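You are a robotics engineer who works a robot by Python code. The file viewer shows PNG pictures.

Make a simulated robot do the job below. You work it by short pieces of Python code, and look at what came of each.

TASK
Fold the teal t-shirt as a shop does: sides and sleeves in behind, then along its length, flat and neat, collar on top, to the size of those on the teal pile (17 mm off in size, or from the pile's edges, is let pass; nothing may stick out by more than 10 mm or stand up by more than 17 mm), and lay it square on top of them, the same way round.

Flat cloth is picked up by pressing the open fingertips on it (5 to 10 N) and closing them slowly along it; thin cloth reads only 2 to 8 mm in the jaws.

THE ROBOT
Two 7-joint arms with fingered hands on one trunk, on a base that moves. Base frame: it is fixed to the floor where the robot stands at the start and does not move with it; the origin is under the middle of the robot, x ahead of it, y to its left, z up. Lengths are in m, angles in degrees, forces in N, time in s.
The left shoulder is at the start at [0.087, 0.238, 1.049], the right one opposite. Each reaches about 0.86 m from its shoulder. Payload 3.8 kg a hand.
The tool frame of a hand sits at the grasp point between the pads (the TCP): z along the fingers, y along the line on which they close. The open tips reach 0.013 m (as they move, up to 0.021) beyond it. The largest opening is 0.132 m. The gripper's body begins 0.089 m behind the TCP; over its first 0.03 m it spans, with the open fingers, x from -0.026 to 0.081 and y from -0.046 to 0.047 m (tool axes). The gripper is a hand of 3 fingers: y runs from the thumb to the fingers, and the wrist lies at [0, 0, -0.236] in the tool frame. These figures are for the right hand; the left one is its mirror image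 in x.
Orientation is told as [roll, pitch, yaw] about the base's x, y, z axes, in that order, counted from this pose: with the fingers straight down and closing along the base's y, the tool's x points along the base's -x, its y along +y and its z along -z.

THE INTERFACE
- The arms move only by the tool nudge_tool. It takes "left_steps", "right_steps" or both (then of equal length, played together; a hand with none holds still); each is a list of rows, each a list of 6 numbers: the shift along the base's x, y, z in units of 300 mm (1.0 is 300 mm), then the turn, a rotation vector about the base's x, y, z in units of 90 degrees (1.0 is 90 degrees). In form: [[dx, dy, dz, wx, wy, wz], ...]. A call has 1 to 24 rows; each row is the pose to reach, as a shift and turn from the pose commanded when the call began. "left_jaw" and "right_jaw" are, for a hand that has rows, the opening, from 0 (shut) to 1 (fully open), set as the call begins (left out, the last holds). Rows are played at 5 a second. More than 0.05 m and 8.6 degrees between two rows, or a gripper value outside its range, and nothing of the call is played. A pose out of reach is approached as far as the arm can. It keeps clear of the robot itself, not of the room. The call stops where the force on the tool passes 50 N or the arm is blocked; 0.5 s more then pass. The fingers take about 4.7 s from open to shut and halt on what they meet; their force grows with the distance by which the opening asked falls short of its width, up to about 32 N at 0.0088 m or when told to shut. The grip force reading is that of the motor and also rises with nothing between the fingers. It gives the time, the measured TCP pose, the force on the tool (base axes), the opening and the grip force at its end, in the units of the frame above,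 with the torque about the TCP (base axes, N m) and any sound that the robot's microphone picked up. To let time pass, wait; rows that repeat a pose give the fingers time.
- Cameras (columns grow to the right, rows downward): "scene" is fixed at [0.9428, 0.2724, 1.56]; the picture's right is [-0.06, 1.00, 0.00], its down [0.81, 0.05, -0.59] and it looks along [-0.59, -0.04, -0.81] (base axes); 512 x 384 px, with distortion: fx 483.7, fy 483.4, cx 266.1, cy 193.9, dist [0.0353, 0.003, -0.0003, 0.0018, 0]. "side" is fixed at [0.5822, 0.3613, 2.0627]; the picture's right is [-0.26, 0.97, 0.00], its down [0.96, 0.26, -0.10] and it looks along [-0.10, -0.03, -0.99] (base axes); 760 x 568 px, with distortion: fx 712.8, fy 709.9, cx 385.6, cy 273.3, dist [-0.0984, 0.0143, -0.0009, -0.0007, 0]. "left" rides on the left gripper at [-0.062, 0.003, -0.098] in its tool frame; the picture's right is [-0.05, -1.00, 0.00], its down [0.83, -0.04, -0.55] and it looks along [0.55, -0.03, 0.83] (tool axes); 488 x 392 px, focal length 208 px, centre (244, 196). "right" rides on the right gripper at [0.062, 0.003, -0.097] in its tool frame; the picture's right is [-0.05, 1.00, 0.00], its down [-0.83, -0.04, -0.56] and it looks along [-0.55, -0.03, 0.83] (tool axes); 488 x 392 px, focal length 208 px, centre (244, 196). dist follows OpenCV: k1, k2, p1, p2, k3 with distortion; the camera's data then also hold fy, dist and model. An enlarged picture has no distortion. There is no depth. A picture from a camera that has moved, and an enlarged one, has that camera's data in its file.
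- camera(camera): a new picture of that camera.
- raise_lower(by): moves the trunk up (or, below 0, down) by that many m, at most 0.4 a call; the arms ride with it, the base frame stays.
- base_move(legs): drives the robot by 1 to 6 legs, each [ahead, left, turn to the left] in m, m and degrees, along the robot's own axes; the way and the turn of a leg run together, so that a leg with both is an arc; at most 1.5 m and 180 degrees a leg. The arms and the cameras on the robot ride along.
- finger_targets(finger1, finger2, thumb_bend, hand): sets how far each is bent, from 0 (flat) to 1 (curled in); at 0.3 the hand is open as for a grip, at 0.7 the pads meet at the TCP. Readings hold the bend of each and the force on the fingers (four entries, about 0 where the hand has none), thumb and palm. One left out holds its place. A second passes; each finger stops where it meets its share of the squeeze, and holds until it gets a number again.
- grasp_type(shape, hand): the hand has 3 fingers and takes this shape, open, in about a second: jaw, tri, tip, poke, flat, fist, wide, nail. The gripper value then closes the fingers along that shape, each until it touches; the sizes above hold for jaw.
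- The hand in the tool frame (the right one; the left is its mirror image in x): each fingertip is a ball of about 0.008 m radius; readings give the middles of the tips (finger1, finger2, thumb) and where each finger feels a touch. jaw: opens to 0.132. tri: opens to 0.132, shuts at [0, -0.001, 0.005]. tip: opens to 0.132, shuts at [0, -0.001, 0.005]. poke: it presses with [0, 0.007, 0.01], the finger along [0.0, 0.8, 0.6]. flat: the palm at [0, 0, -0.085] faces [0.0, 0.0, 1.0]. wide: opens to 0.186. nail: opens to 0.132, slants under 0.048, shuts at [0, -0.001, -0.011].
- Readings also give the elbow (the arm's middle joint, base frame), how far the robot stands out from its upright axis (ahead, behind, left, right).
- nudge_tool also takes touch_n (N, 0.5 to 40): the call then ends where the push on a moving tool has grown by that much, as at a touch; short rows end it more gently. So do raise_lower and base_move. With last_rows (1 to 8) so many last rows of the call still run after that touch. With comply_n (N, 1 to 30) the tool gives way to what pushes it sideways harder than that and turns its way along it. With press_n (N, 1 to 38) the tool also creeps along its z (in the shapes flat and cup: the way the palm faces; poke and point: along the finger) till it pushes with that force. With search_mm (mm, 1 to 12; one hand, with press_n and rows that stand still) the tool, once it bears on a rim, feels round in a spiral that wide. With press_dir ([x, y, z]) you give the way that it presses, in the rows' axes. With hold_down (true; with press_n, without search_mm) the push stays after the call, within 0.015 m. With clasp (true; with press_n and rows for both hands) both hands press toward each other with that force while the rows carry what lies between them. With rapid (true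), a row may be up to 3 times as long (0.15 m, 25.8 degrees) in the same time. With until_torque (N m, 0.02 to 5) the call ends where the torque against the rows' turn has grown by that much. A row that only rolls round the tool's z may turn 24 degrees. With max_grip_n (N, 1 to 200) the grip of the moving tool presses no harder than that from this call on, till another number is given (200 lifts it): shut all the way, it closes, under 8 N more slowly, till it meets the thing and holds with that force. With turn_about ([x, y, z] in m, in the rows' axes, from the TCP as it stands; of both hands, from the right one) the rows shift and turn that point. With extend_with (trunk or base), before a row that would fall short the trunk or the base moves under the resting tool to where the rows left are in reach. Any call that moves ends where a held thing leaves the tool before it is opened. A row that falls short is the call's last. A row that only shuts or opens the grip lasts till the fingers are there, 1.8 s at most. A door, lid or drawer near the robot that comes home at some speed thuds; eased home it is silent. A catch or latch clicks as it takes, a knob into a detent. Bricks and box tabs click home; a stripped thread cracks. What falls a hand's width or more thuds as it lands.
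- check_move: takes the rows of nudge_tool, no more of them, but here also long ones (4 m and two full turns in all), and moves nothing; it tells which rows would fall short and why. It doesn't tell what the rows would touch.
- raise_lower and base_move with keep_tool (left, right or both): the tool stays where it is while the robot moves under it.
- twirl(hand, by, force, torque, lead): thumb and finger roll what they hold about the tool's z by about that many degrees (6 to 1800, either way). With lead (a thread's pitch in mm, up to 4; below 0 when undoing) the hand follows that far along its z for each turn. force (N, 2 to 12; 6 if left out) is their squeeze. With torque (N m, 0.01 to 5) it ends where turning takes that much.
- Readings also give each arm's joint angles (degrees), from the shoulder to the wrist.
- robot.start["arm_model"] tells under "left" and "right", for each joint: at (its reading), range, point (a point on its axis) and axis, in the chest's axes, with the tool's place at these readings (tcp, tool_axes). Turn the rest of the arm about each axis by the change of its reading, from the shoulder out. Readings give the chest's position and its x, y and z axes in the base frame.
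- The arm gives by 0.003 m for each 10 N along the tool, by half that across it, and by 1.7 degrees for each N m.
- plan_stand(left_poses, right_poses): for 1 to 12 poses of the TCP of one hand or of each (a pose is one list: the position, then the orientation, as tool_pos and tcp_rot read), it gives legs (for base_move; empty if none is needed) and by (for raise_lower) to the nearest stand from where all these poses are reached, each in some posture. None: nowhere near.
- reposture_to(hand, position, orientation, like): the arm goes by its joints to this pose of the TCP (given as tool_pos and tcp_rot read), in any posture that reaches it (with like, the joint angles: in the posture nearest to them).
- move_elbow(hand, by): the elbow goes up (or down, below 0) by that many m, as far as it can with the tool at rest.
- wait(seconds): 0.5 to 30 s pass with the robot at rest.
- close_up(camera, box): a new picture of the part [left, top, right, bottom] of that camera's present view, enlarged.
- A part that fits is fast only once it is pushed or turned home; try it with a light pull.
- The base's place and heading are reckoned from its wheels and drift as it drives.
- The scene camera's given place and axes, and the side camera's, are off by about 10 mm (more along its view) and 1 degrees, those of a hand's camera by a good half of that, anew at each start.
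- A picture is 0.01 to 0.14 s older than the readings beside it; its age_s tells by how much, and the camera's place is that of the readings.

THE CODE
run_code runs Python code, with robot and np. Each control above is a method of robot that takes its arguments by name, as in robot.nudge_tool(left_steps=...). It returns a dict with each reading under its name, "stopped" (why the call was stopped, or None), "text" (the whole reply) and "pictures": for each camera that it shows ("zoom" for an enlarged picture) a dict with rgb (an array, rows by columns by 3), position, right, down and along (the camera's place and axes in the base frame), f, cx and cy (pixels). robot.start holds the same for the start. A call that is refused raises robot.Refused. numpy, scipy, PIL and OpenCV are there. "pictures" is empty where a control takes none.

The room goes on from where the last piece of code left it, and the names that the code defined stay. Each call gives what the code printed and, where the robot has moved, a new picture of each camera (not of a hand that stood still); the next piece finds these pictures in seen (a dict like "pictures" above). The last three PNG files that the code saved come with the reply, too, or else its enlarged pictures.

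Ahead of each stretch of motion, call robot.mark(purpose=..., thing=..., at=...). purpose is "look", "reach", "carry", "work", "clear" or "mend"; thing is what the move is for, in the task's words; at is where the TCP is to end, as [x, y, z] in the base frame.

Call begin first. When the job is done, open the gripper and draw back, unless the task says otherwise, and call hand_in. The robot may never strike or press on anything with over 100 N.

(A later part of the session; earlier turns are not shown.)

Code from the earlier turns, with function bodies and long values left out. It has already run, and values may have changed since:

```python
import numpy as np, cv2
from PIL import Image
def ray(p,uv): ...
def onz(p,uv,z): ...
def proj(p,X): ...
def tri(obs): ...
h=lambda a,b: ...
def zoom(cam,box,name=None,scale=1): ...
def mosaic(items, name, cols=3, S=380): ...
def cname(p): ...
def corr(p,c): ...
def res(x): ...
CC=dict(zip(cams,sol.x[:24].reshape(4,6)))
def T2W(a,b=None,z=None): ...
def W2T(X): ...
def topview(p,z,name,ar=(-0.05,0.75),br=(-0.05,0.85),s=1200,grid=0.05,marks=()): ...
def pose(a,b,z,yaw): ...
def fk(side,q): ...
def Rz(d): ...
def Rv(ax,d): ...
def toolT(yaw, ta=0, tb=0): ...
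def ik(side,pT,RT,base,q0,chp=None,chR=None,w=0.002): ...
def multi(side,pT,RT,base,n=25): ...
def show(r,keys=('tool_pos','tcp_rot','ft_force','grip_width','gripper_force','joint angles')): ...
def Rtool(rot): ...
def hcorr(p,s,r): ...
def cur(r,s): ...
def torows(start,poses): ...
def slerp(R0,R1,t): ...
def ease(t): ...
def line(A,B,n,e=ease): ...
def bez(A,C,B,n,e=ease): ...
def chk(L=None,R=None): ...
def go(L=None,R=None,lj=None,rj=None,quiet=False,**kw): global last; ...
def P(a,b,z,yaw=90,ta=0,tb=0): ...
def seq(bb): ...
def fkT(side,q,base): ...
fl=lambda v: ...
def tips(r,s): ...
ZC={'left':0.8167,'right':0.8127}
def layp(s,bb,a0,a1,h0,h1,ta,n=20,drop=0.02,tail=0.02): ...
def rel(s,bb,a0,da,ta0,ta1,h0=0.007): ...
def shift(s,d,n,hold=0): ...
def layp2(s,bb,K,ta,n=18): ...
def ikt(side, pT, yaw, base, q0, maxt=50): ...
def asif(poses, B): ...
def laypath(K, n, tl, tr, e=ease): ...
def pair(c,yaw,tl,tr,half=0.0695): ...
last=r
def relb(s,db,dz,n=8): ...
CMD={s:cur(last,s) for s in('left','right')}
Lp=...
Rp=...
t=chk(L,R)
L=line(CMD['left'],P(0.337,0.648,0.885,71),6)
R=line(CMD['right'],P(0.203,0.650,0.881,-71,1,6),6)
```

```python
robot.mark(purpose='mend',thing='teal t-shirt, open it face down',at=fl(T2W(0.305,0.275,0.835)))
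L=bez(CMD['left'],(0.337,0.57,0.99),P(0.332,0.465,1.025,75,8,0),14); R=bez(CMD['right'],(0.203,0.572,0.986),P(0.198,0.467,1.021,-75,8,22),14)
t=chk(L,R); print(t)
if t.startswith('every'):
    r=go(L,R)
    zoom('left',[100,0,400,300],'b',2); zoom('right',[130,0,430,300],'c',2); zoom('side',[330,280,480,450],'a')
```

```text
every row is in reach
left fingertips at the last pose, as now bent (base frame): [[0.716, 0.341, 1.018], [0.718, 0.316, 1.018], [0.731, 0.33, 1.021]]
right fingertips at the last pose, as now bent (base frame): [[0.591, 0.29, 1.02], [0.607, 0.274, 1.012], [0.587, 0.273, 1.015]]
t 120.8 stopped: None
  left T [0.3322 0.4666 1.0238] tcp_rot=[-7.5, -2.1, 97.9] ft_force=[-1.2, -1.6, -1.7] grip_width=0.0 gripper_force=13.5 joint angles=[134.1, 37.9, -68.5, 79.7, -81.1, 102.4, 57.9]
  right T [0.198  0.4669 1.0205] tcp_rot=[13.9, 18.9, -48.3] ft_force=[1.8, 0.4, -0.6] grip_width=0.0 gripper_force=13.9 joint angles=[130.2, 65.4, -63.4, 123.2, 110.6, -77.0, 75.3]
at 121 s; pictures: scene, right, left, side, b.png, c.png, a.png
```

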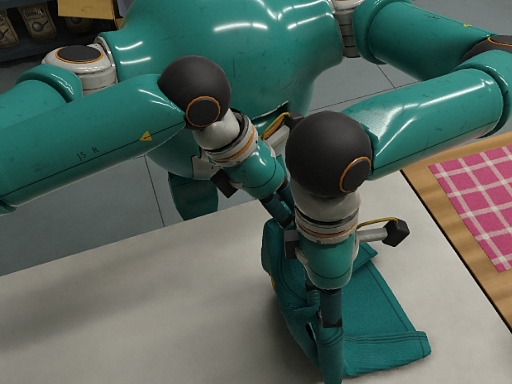

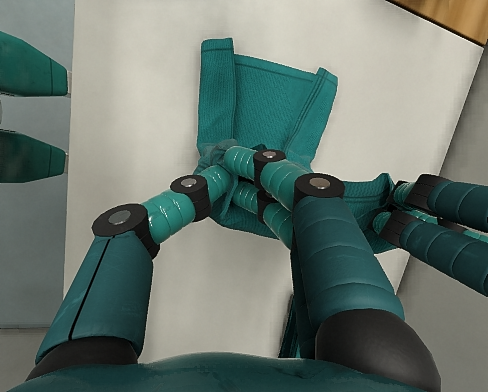

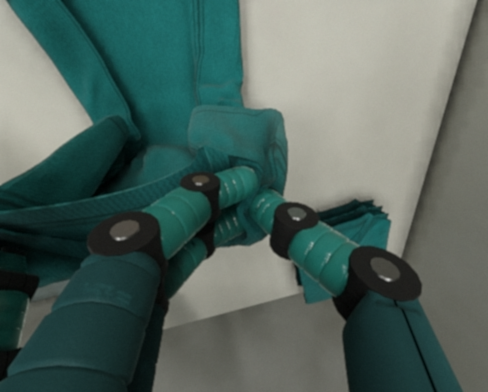

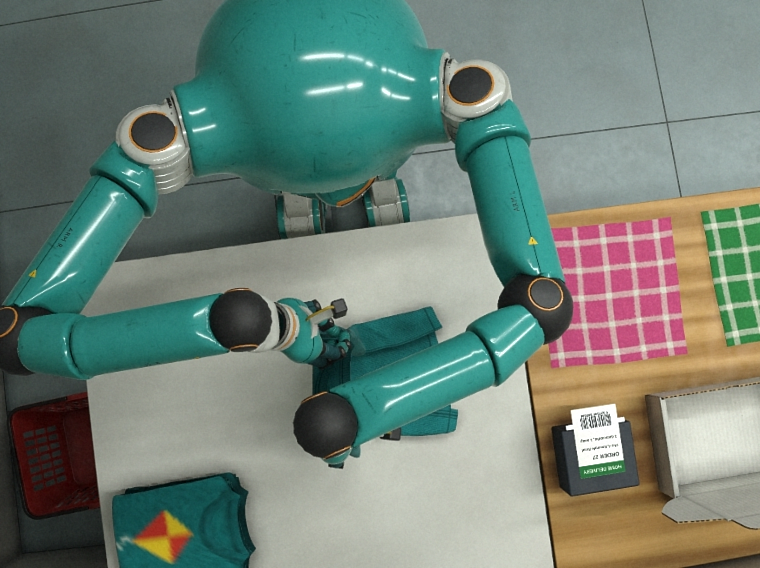

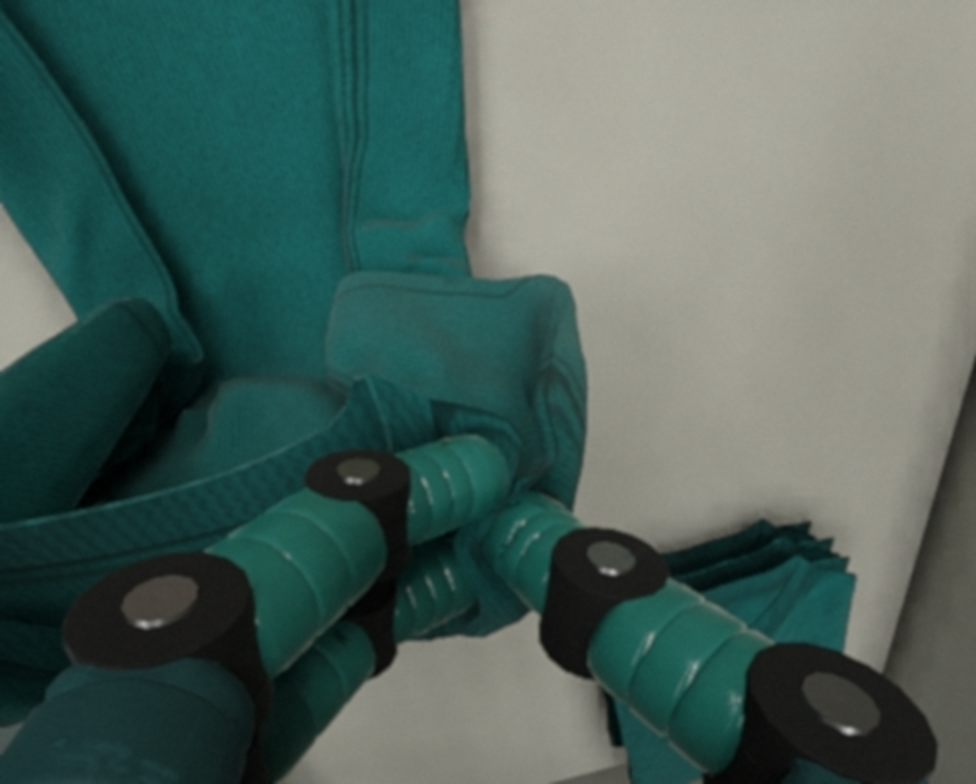

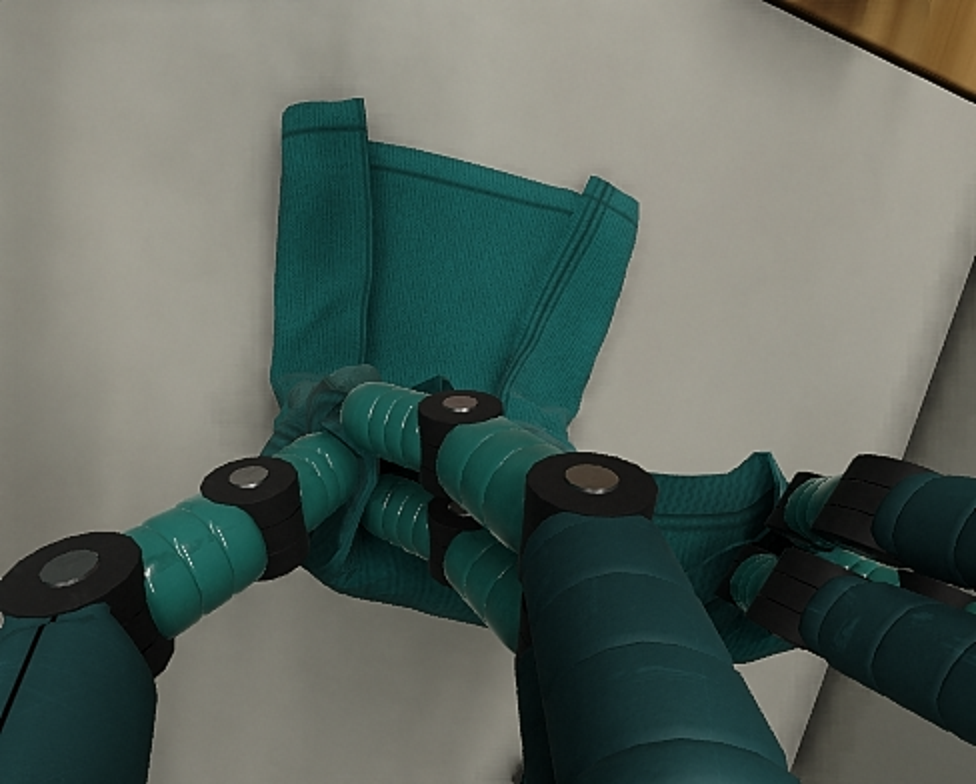

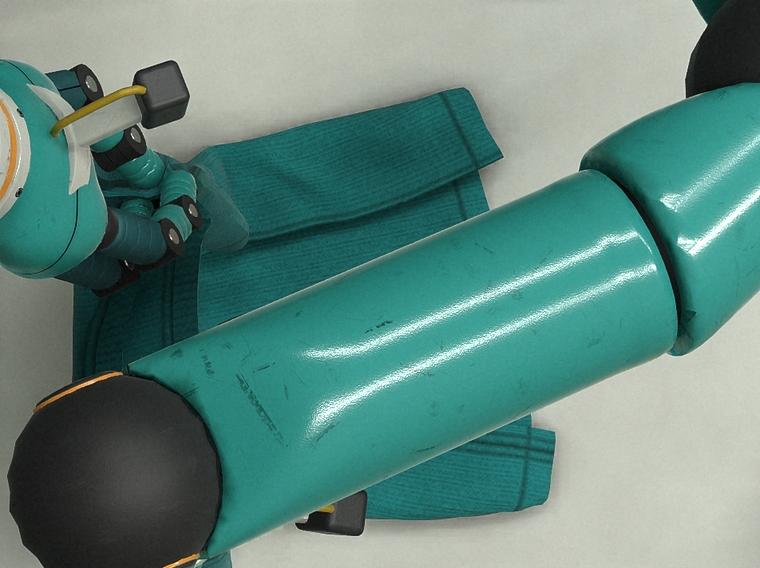

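```python
L=bez(CMD['left'],(0.318,0.335,0.95),P(0.307,0.272,0.838,75,5,-8),14); R=bez(CMD['right'],(0.184,0.34,0.946),P(0.174,0.282,0.834,-75,5,30),14)
t=chk(L,R); print(t)
if t.startswith('every'):
    r=go(L,R)
    zoom('left',[0,0,400,330],'b',2); zoom('right',[60,0,488,330],'c',2); zoom('scene',[150,200,450,384],'a',2)
```

```text
every row is in reach
left fingertips at the last pose, as now bent (base frame): [[0.768, 0.152, 0.83], [0.769, 0.128, 0.833], [0.783, 0.142, 0.834]]
right fingertips at the last pose, as now bent (base frame): [[0.64, 0.11, 0.835], [0.655, 0.095, 0.824], [0.637, 0.094, 0.828]]
t 124.7 stopped: None
  left T [0.3076 0.2735 0.8368] tcp_rot=[-6.8, 6.4, 97.1] ft_force=[-1.0, -0.7, -1.8] grip_width=0.0 gripper_force=14.1 joint angles=[123.4, 8.2, -75.5, 59.0, -91.5, 81.0, 61.9]
  right T [0.174  0.2822 0.8343] tcp_rot=[13.7, 27.6, -47.6] ft_force=[1.4, 0.5, -0.3] grip_width=0.0 gripper_force=14.0 joint angles=[88.7, 105.5, -69.1, 138.2, 109.5, -45.8, 31.1]
at 125 s; pictures: scene, right, left, side, b.png, c.png, a.png
```

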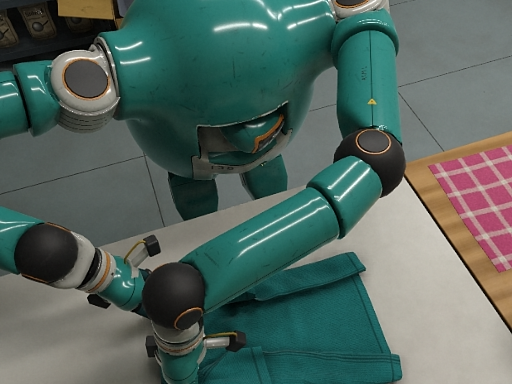

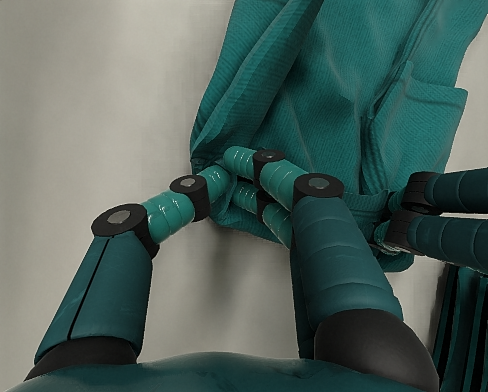

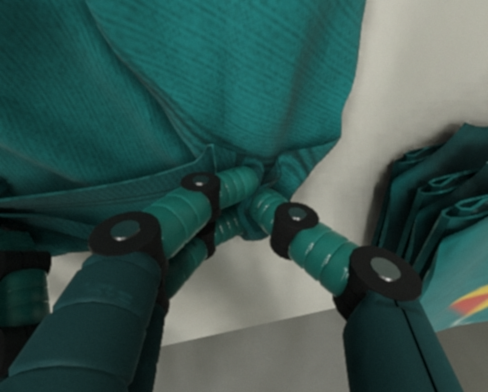

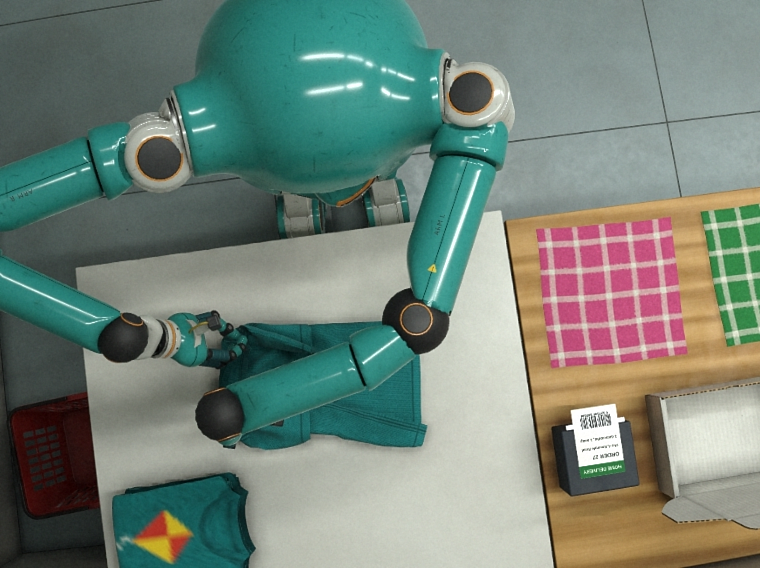

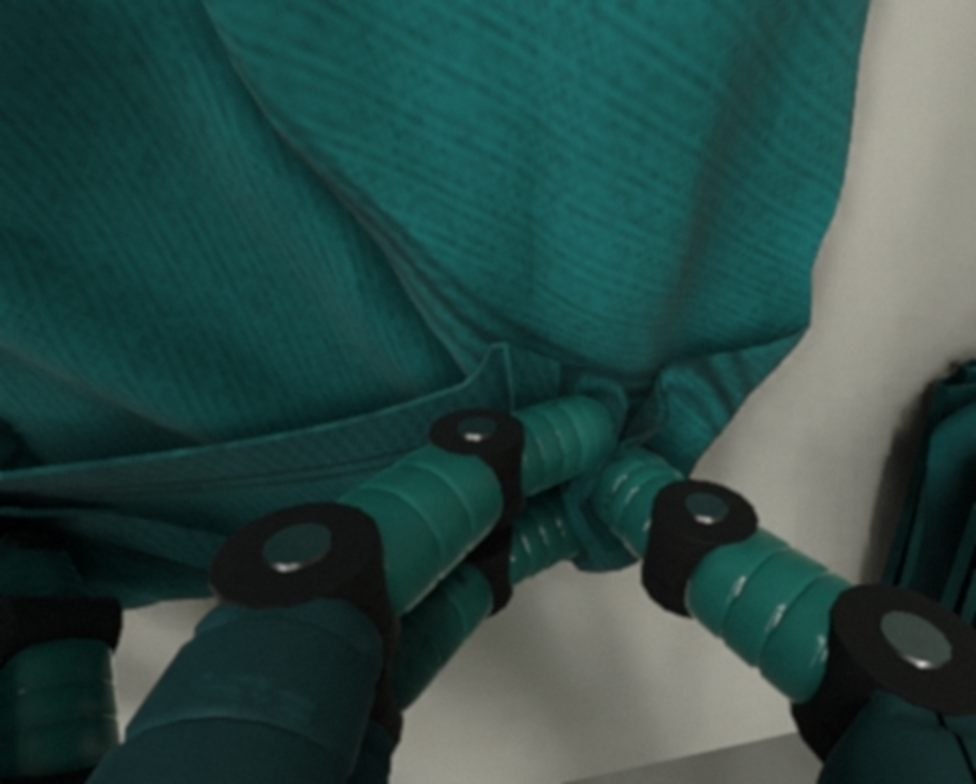

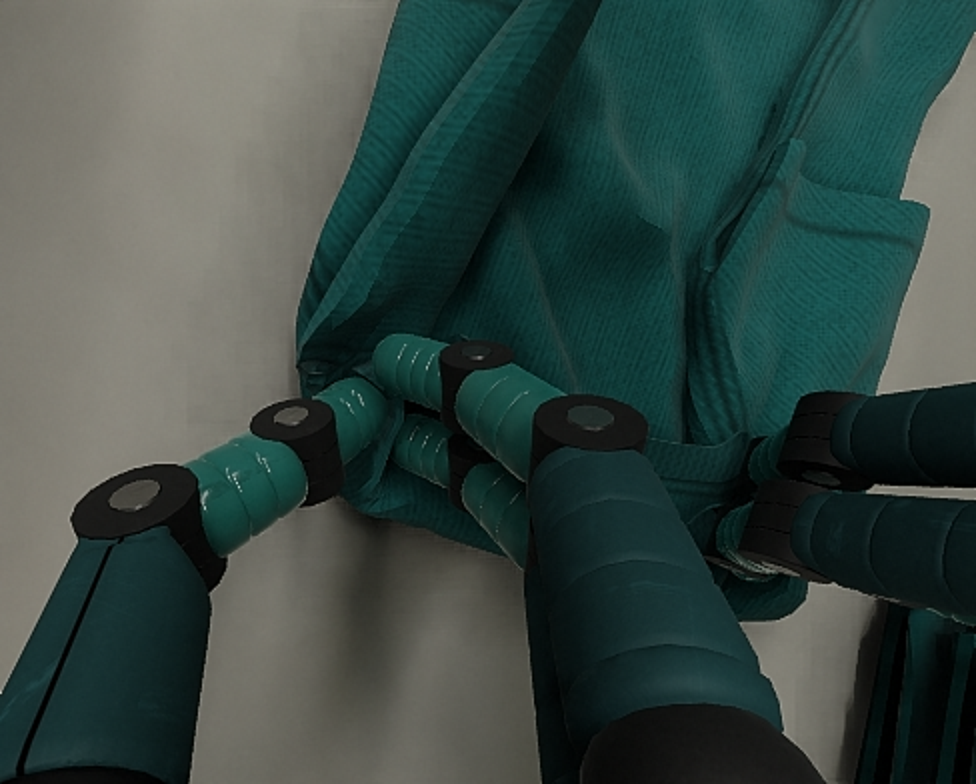

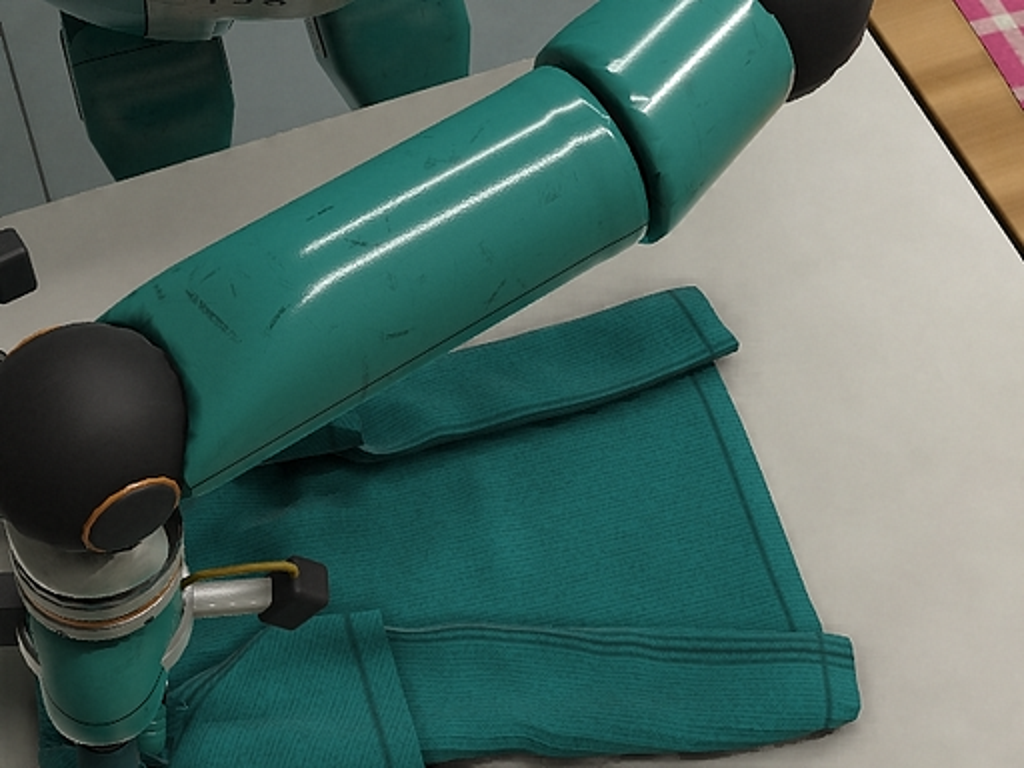

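```python
L,BL=relb('left',-0.03,-0.004); R,BR=relb('right',-0.03,-0.004)
L+=bez(BL,(0.30,0.24,0.99),P(0.22,0.64,0.97,90),15); R+=bez(BR,(0.172,0.24,0.90),P(0.17,0.23,0.95,-90,0,8),15)
t=chk(L,R); print(t)
if t.startswith('every'):
    robot.mark(purpose='mend',thing='teal t-shirt, let go and reach for its near side',at=fl(T2W(*L[-1][0])))
    r=go(L,R,lj=0.27,rj=0.27)
    zoom('scene',[110,210,420,384],'a',2)
    _=topview(corr(zoom('side',[170,280,470,500]),CC['side']),0.808,'top',ar=(0.08,0.45),br=(0.12,0.7),s=1800,grid=0.025)
```

```text
every row is in reach
left fingertips at the last pose, as now bent (base frame): [[0.541, 0.457, 0.964], [0.549, 0.434, 0.964], [0.557, 0.45, 0.965]]
right fingertips at the last pose, as now bent (base frame): [[0.66, 0.061, 0.945], [0.67, 0.04, 0.942], [0.652, 0.045, 0.946]]
t 130.7 stopped: None
  left T [0.2206 0.641  0.9694] tcp_rot=[0.0, 0.1, 112.6] ft_force=[-0.4, -1.9, -1.3] grip_width=0.0365 gripper_force=0.1 joint angles=[117.7, 71.2, -58.7, 119.5, -69.9, 102.0, 78.5]
  right T [0.1704 0.2297 0.9498] tcp_rot=[-0.1, 8.2, -67.3] ft_force=[0.8, 0.5, -0.3] grip_width=0.0369 gripper_force=0.0 joint angles=[109.6, 101.5, -58.5, 132.0, 117.9, -87.8, 60.1]
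at 131 s; pictures: scene, right, left, side, a.png, top.png
```

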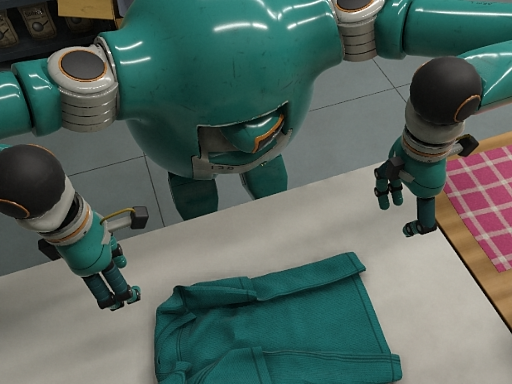

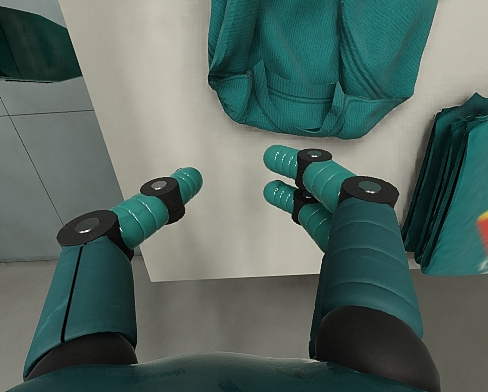

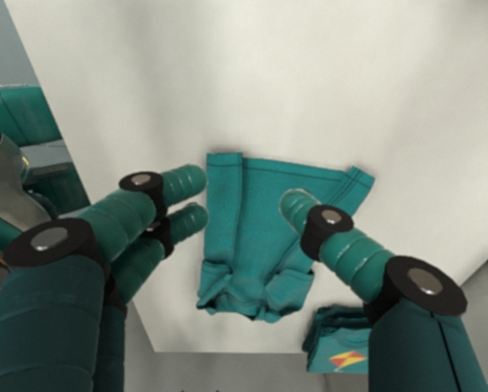

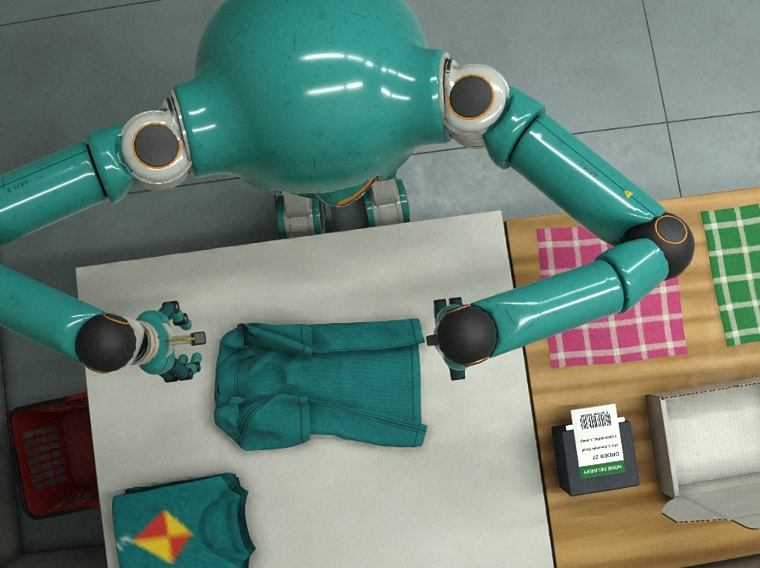

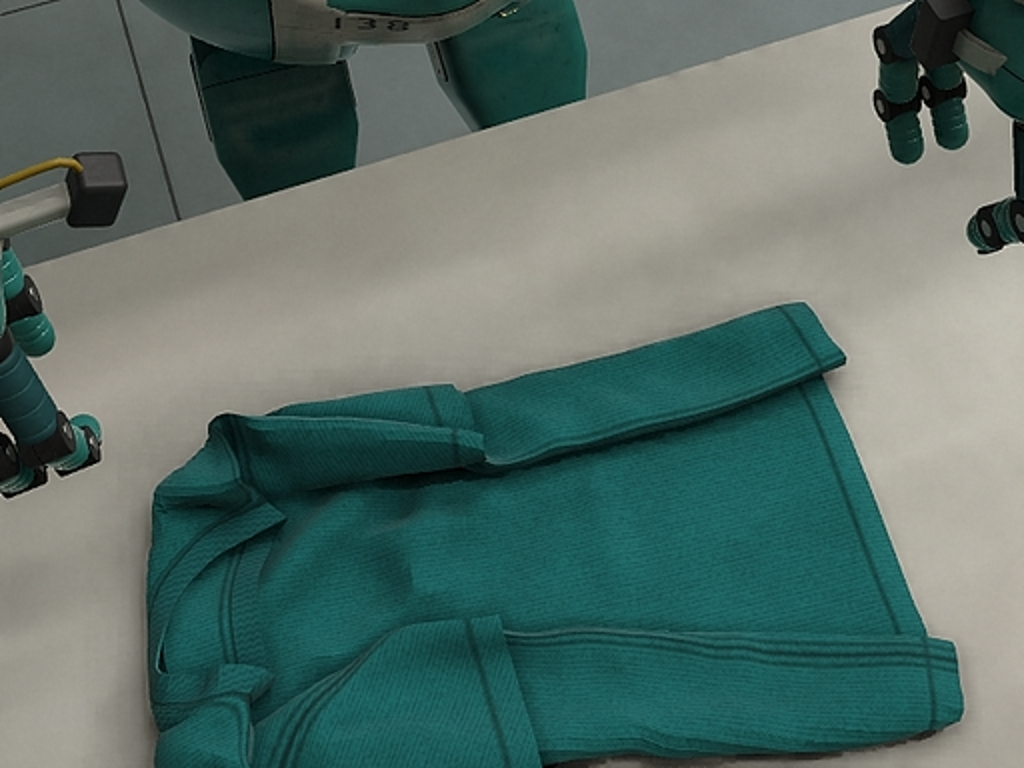

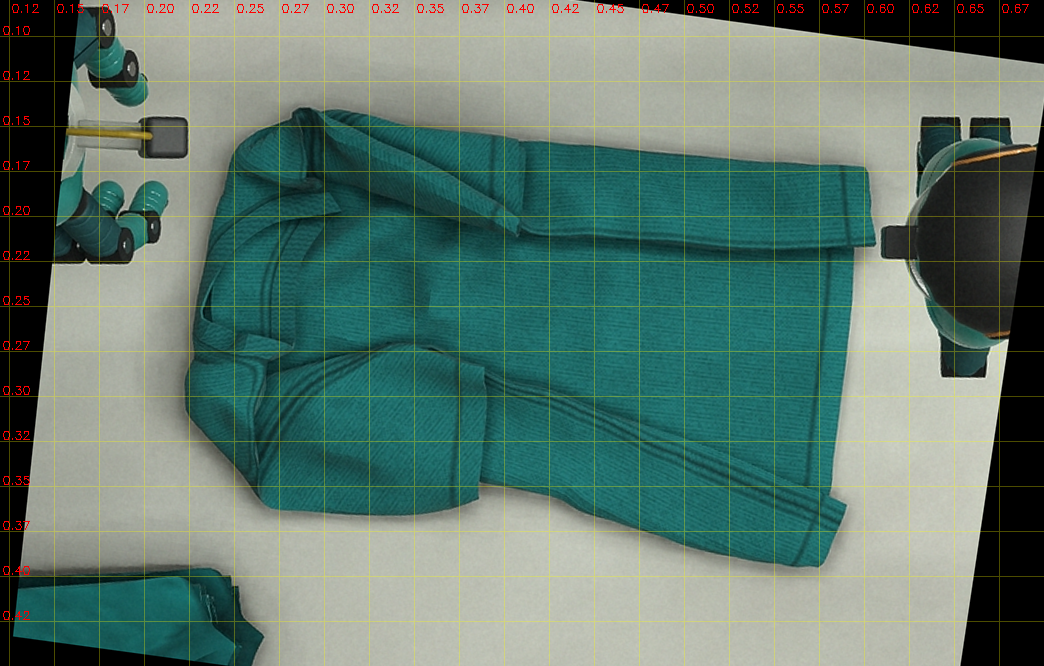

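```python
ps=corr(zoom('scene',[150,262,280,340],'a',2),CC['scene'])
pd=corr(zoom('side',[205,305,335,395],'b'),CC['side'])
pl=hcorr(zoom('left',[185,235,325,335],'c',2),'left',last)
```

```text
at 131 s; pictures: a.png, b.png, c.png
```

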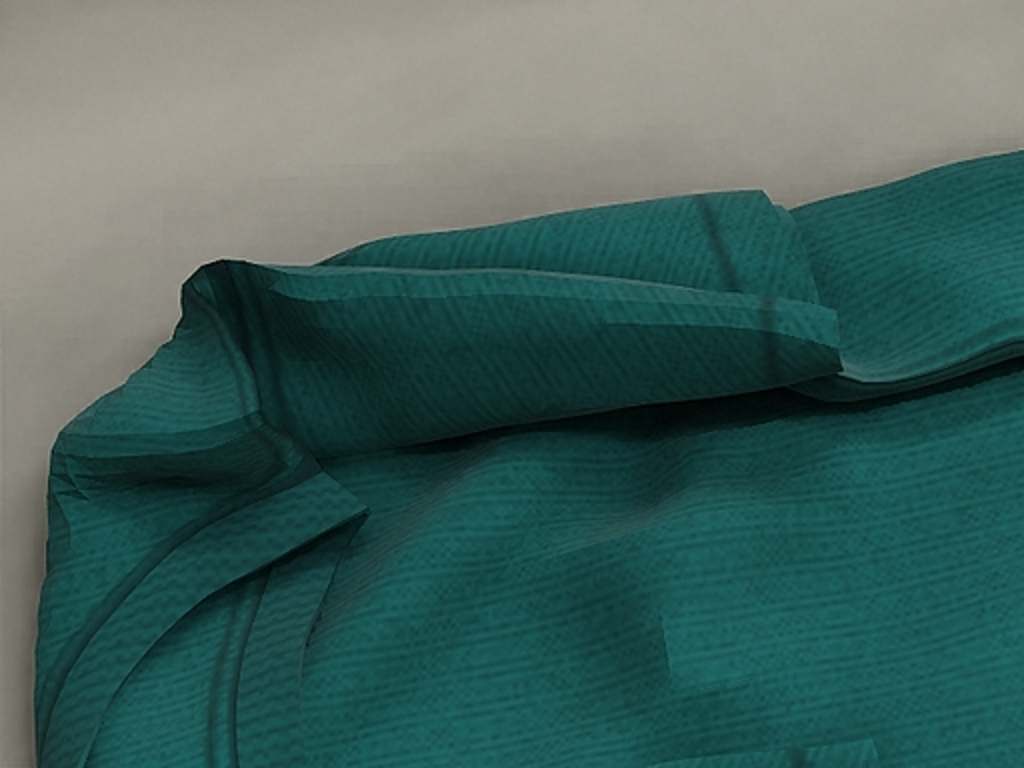

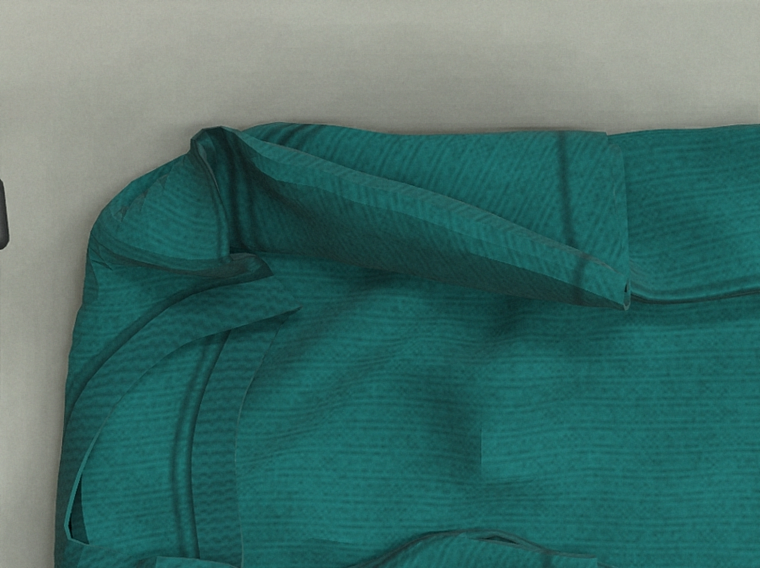

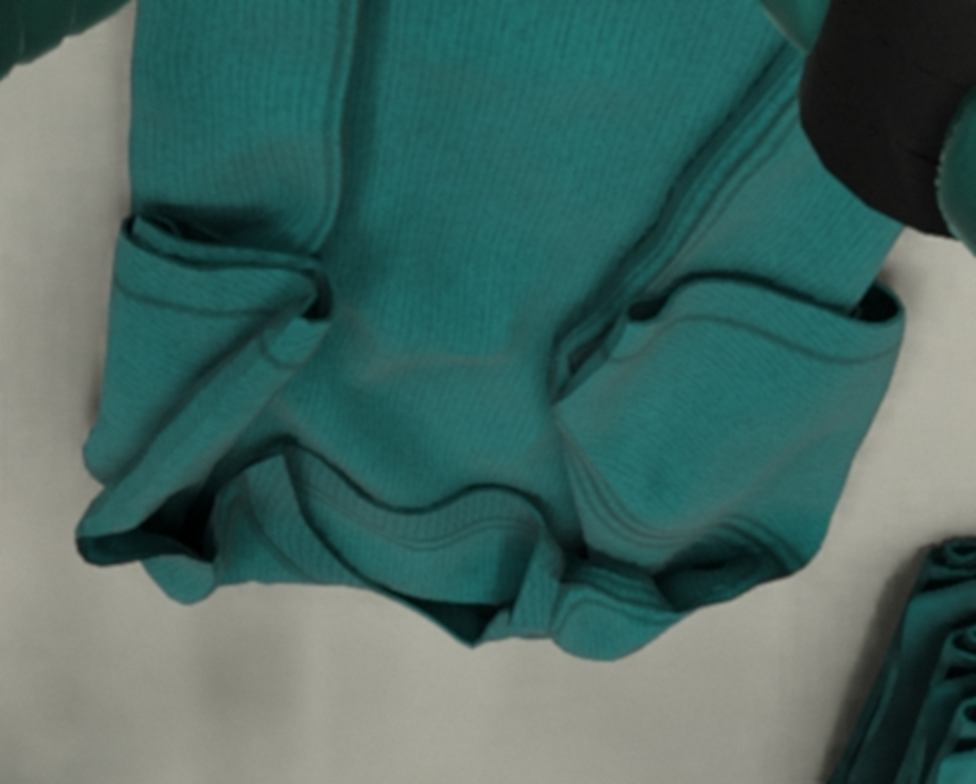

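```python
def T(o):
    X,e=tri(o); return W2T(X),e
print('crest shoulder',T([(ps,h(222,262)),(pd,(212,128)),(pl,h(80,548))]))
print('crest cuff',T([(ps,h(836,311)),(pd,(627,284)),(pl,h(312,297))]))
print('cuff inner low',T([(ps,h(842,372)),(pd,(627,309)),(pl,h(329,320))]))
print('cuff outer',T([(ps,h(763,190)),(pd,(606,132)),(pl,h(128,217))]))
print('collar tip near',T([(ps,h(368,512)),(pd,(301,309)),(pl,h(290,448))]))
pd2=corr(zoom('side',[205,375,335,465],'b'),CC['side']); pr=hcorr(zoom('right',[190,0,450,150],'a',2),'right',last)
```

```text
crest shoulder (array([0.1447, 0.296 , 0.8373]), [0.0012, 0.0032, 0.0032])
crest cuff (array([0.2057, 0.4131, 0.8423]), [0.0038, 0.0019, 0.0053])
cuff inner low (array([0.2136, 0.4104, 0.843 ]), [0.0012, 0.0023, 0.0013])
cuff outer (array([0.1602, 0.4098, 0.8175]), [0.002, 0.0025, 0.004])
collar tip near (array([0.2005, 0.3114, 0.8161]), [0.0016, 0.0024, 0.0039])
at 131 s; pictures: b.png, a.png
```

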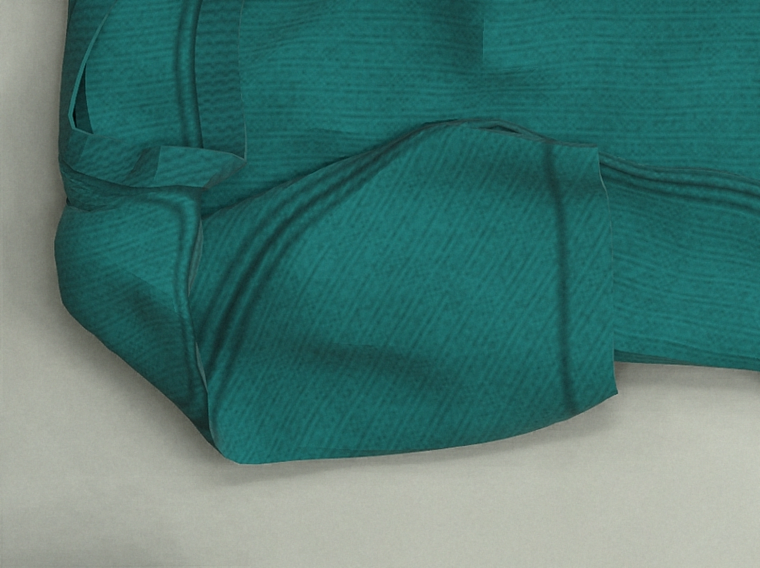

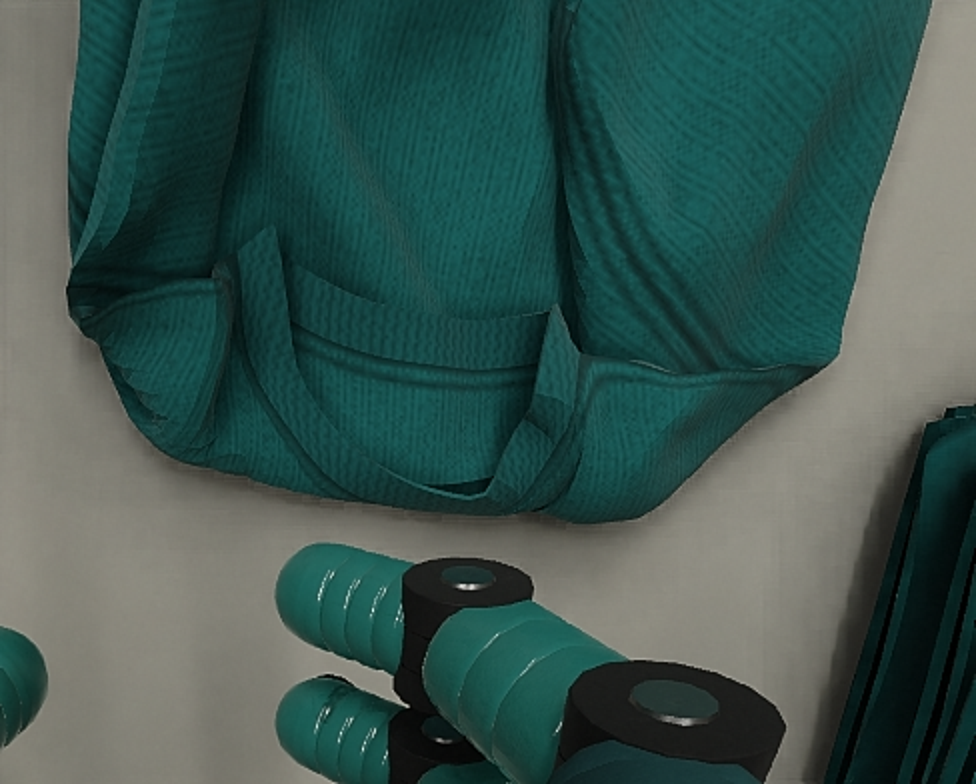

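```python
CMD={s:cur(last,s) for s in('left','right')}
R=bez(CMD['right'],(0.19,0.37,0.94),P(0.199,0.392,0.872,-118),10)
t=chk(None,R); print(t)
if t.startswith('every'):
    robot.mark(purpose='mend',thing='teal t-shirt, take the near sleeve to spread it',at=fl(T2W(0.199,0.392,0.835)))
    r=go(None,R)
    pr=hcorr(zoom('right',[130,70,370,280]),'right',last)
    im=cv2.resize(pr['rgb'],None,fx=2,fy=2,interpolation=cv2.INTER_CUBIC)
    for X in tips(last,'right'):
        Y=X.copy();Y[2]-=0.037; u=proj(pr,Y)[0]*2+.5; cv2.circle(im,(int(u[0]),int(u[1])),int(2*pr['f']*0.008/((Y-pr['position'])@pr['along'])),(255,255,0),1)
    Image.fromarray(im).save('a.png')
```

```text
every row is in reach
right fingertips at the last pose, as now bent (base frame): [[0.652, 0.218, 0.867], [0.65, 0.194, 0.867], [0.598, 0.211, 0.868]]
t 133.2 stopped: None
  left T [0.2205 0.6412 0.9691] tcp_rot=[0.0, 0.0, 112.7] ft_force=[-0.2, -1.7, -1.1] grip_width=0.0365 gripper_force=0.1 joint angles=[117.7, 71.1, -58.8, 119.5, -69.9, 102.0, 78.5]
  right T [0.1984 0.3926 0.8717] tcp_rot=[-0.2, -0.2, -94.9] ft_force=[1.1, 0.3, -0.5] grip_width=0.0369 gripper_force=0.0 joint angles=[116.1, 60.2, -71.9, 124.8, 99.2, -89.5, 118.8]
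at 133 s; pictures: scene, right, side, a.png
```

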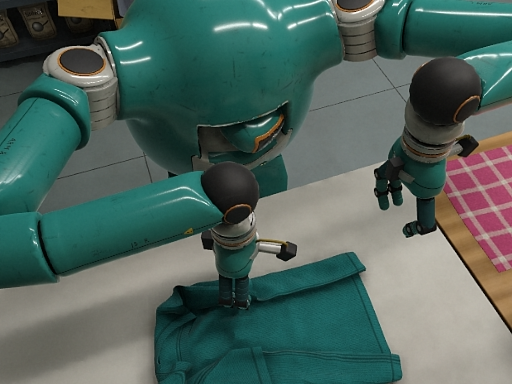

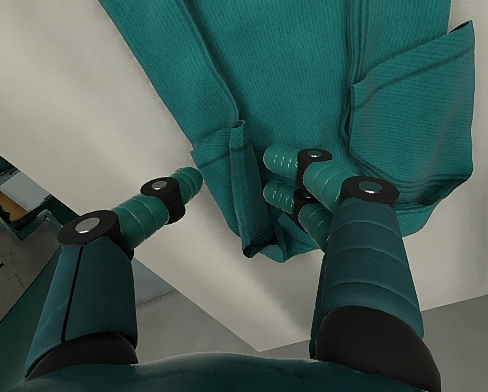

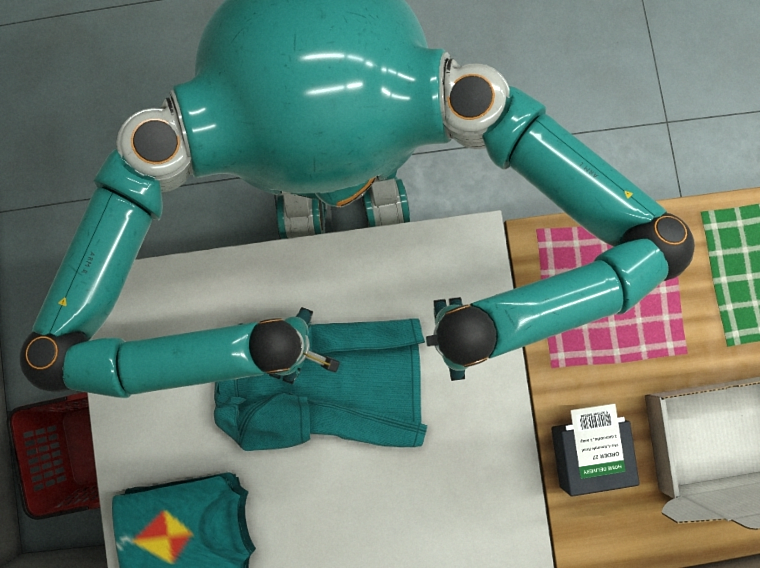

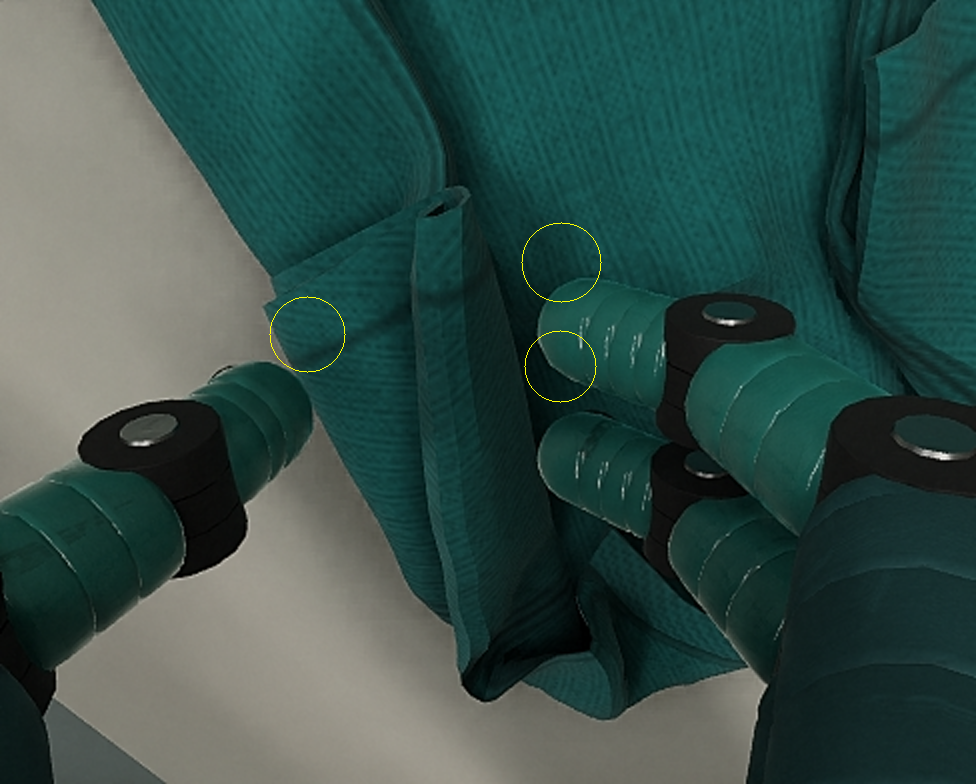

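```python
r=go(None,line(CMD['right'],P(0.202,0.391,0.8335,-118),4),quiet=True)
r=go(None,[CMD['right']]*3,rj=0,max_grip_n=20)
R=bez(CMD['right'],(0.20,0.385,0.88),P(0.165,0.37,0.905,-108),7)
r=go(None,R)
zoom('scene',[110,170,420,384],'a',2); zoom('right',[100,20,400,330],'b',2);
```

```text
t 137.3 stopped: None
  left T [0.2205 0.6413 0.9691] tcp_rot=[0.0, 0.1, 112.7] ft_force=[-0.2, -1.7, -1.3] grip_width=0.0365 gripper_force=0.0 joint angles=[117.7, 71.1, -58.8, 119.5, -69.9, 101.9, 78.5]
  right T [0.2017 0.3911 0.8335] tcp_rot=[-0.2, -0.2, -94.8] ft_force=[1.2, 0.2, -0.3] grip_width=0.0 gripper_force=20.1 joint angles=[111.9, 59.3, -74.4, 125.0, 93.5, -86.9, 118.6]
t 139.1 stopped: None
  left T [0.2205 0.6412 0.9691] tcp_rot=[0.0, 0.1, 112.7] ft_force=[-0.6, -1.8, -1.3] grip_width=0.0365 gripper_force=0.1 joint angles=[117.6, 71.1, -58.8, 119.5, -70.0, 101.9, 78.5]
  right T [0.165  0.3692 0.9053] tcp_rot=[0.0, 0.0, -85.5] ft_force=[0.8, 0.2, -0.4] grip_width=0.0 gripper_force=19.8 joint angles=[118.9, 66.2, -68.1, 132.3, 105.5, -90.9, 112.2]
at 140 s; pictures: scene, right, side, a.png, b.png
```

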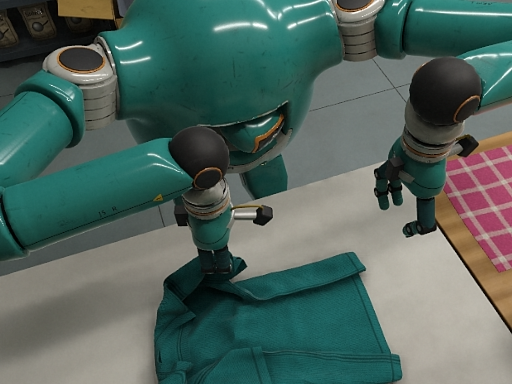

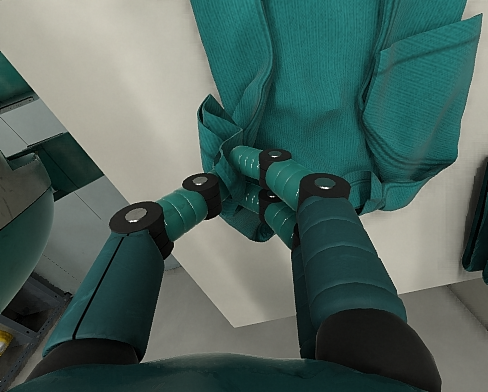

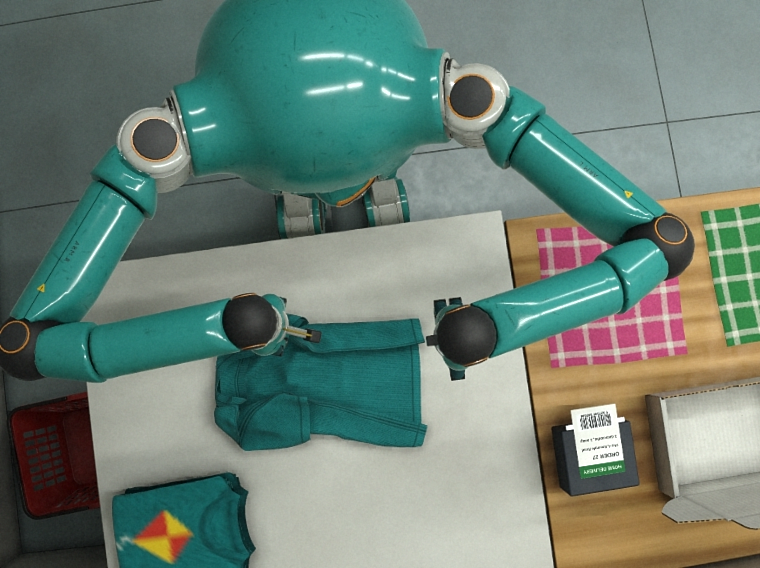

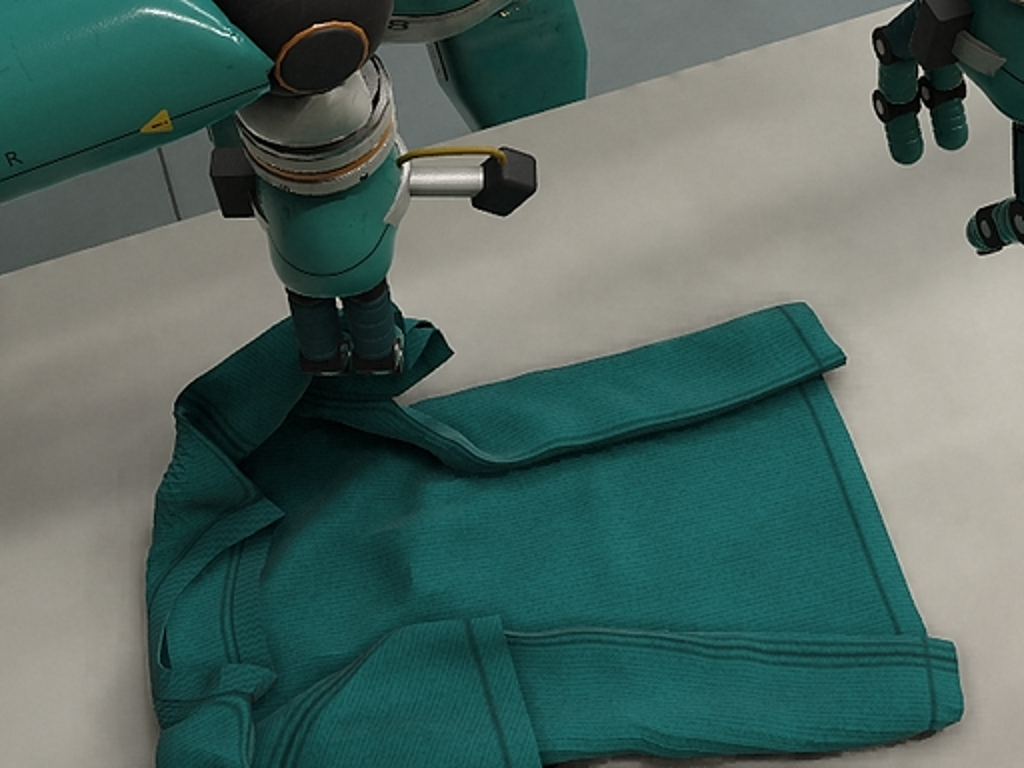

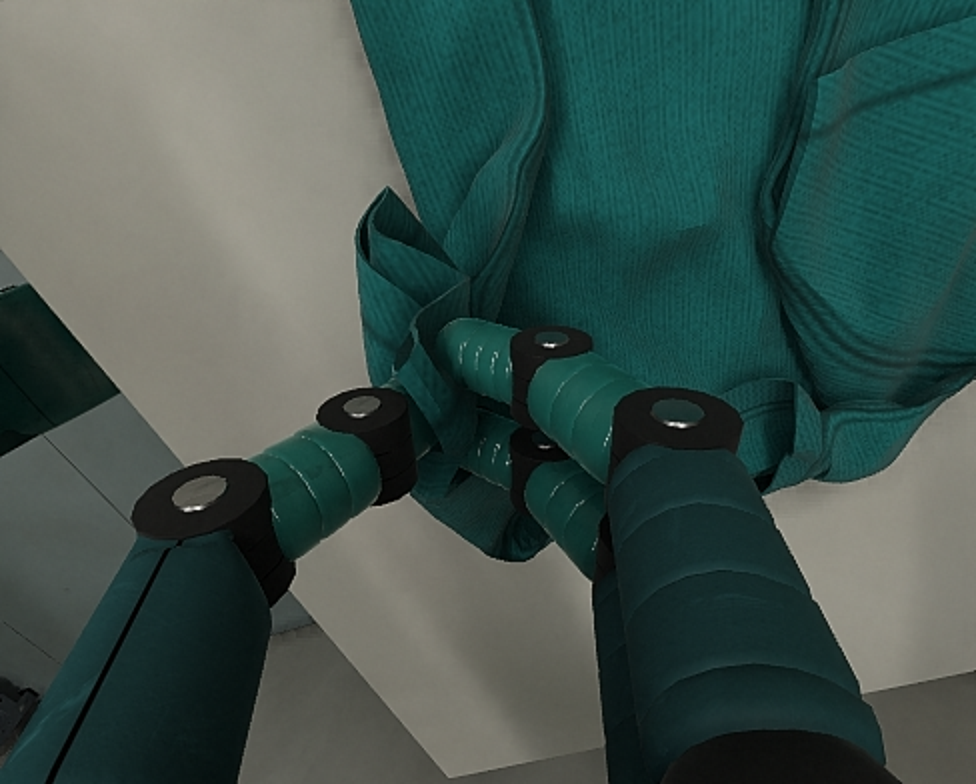

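```python
robot.mark(purpose='mend',thing='teal t-shirt, spread the near side',at=fl(T2W(0.085,0.31,0.99)))
R=line(CMD['right'],P(0.085,0.31,0.99,-90,-12,20),9)
t=chk(None,R); print(t)
if t.startswith('every'):
    r=go(None,R)
    zoom('scene',[110,150,420,384],'a',2); zoom('left',[150,120,400,340],'b',2)
```

```text
every row is in reach
right fingertips at the last pose, as now bent (base frame): [[0.553, 0.103, 0.987], [0.559, 0.082, 0.979], [0.546, 0.088, 0.986]]
t 141.9 stopped: None
  left T [0.2204 0.6412 0.9691] tcp_rot=[0.0, 0.1, 112.7] ft_force=[-0.5, -2.0, -1.2] grip_width=0.0365 gripper_force=0.0 joint angles=[117.6, 71.1, -58.8, 119.5, -70.0, 101.9, 78.5]
  right T [0.0853 0.3101 0.9909] tcp_rot=[-12.6, 19.6, -71.2] ft_force=[0.6, 0.3, -0.7] grip_width=0.0 gripper_force=20.3 joint angles=[110.2, 98.0, -48.9, 137.7, 138.2, -83.1, 73.6]
at 142 s; pictures: scene, right, side, a.png, b.png
```

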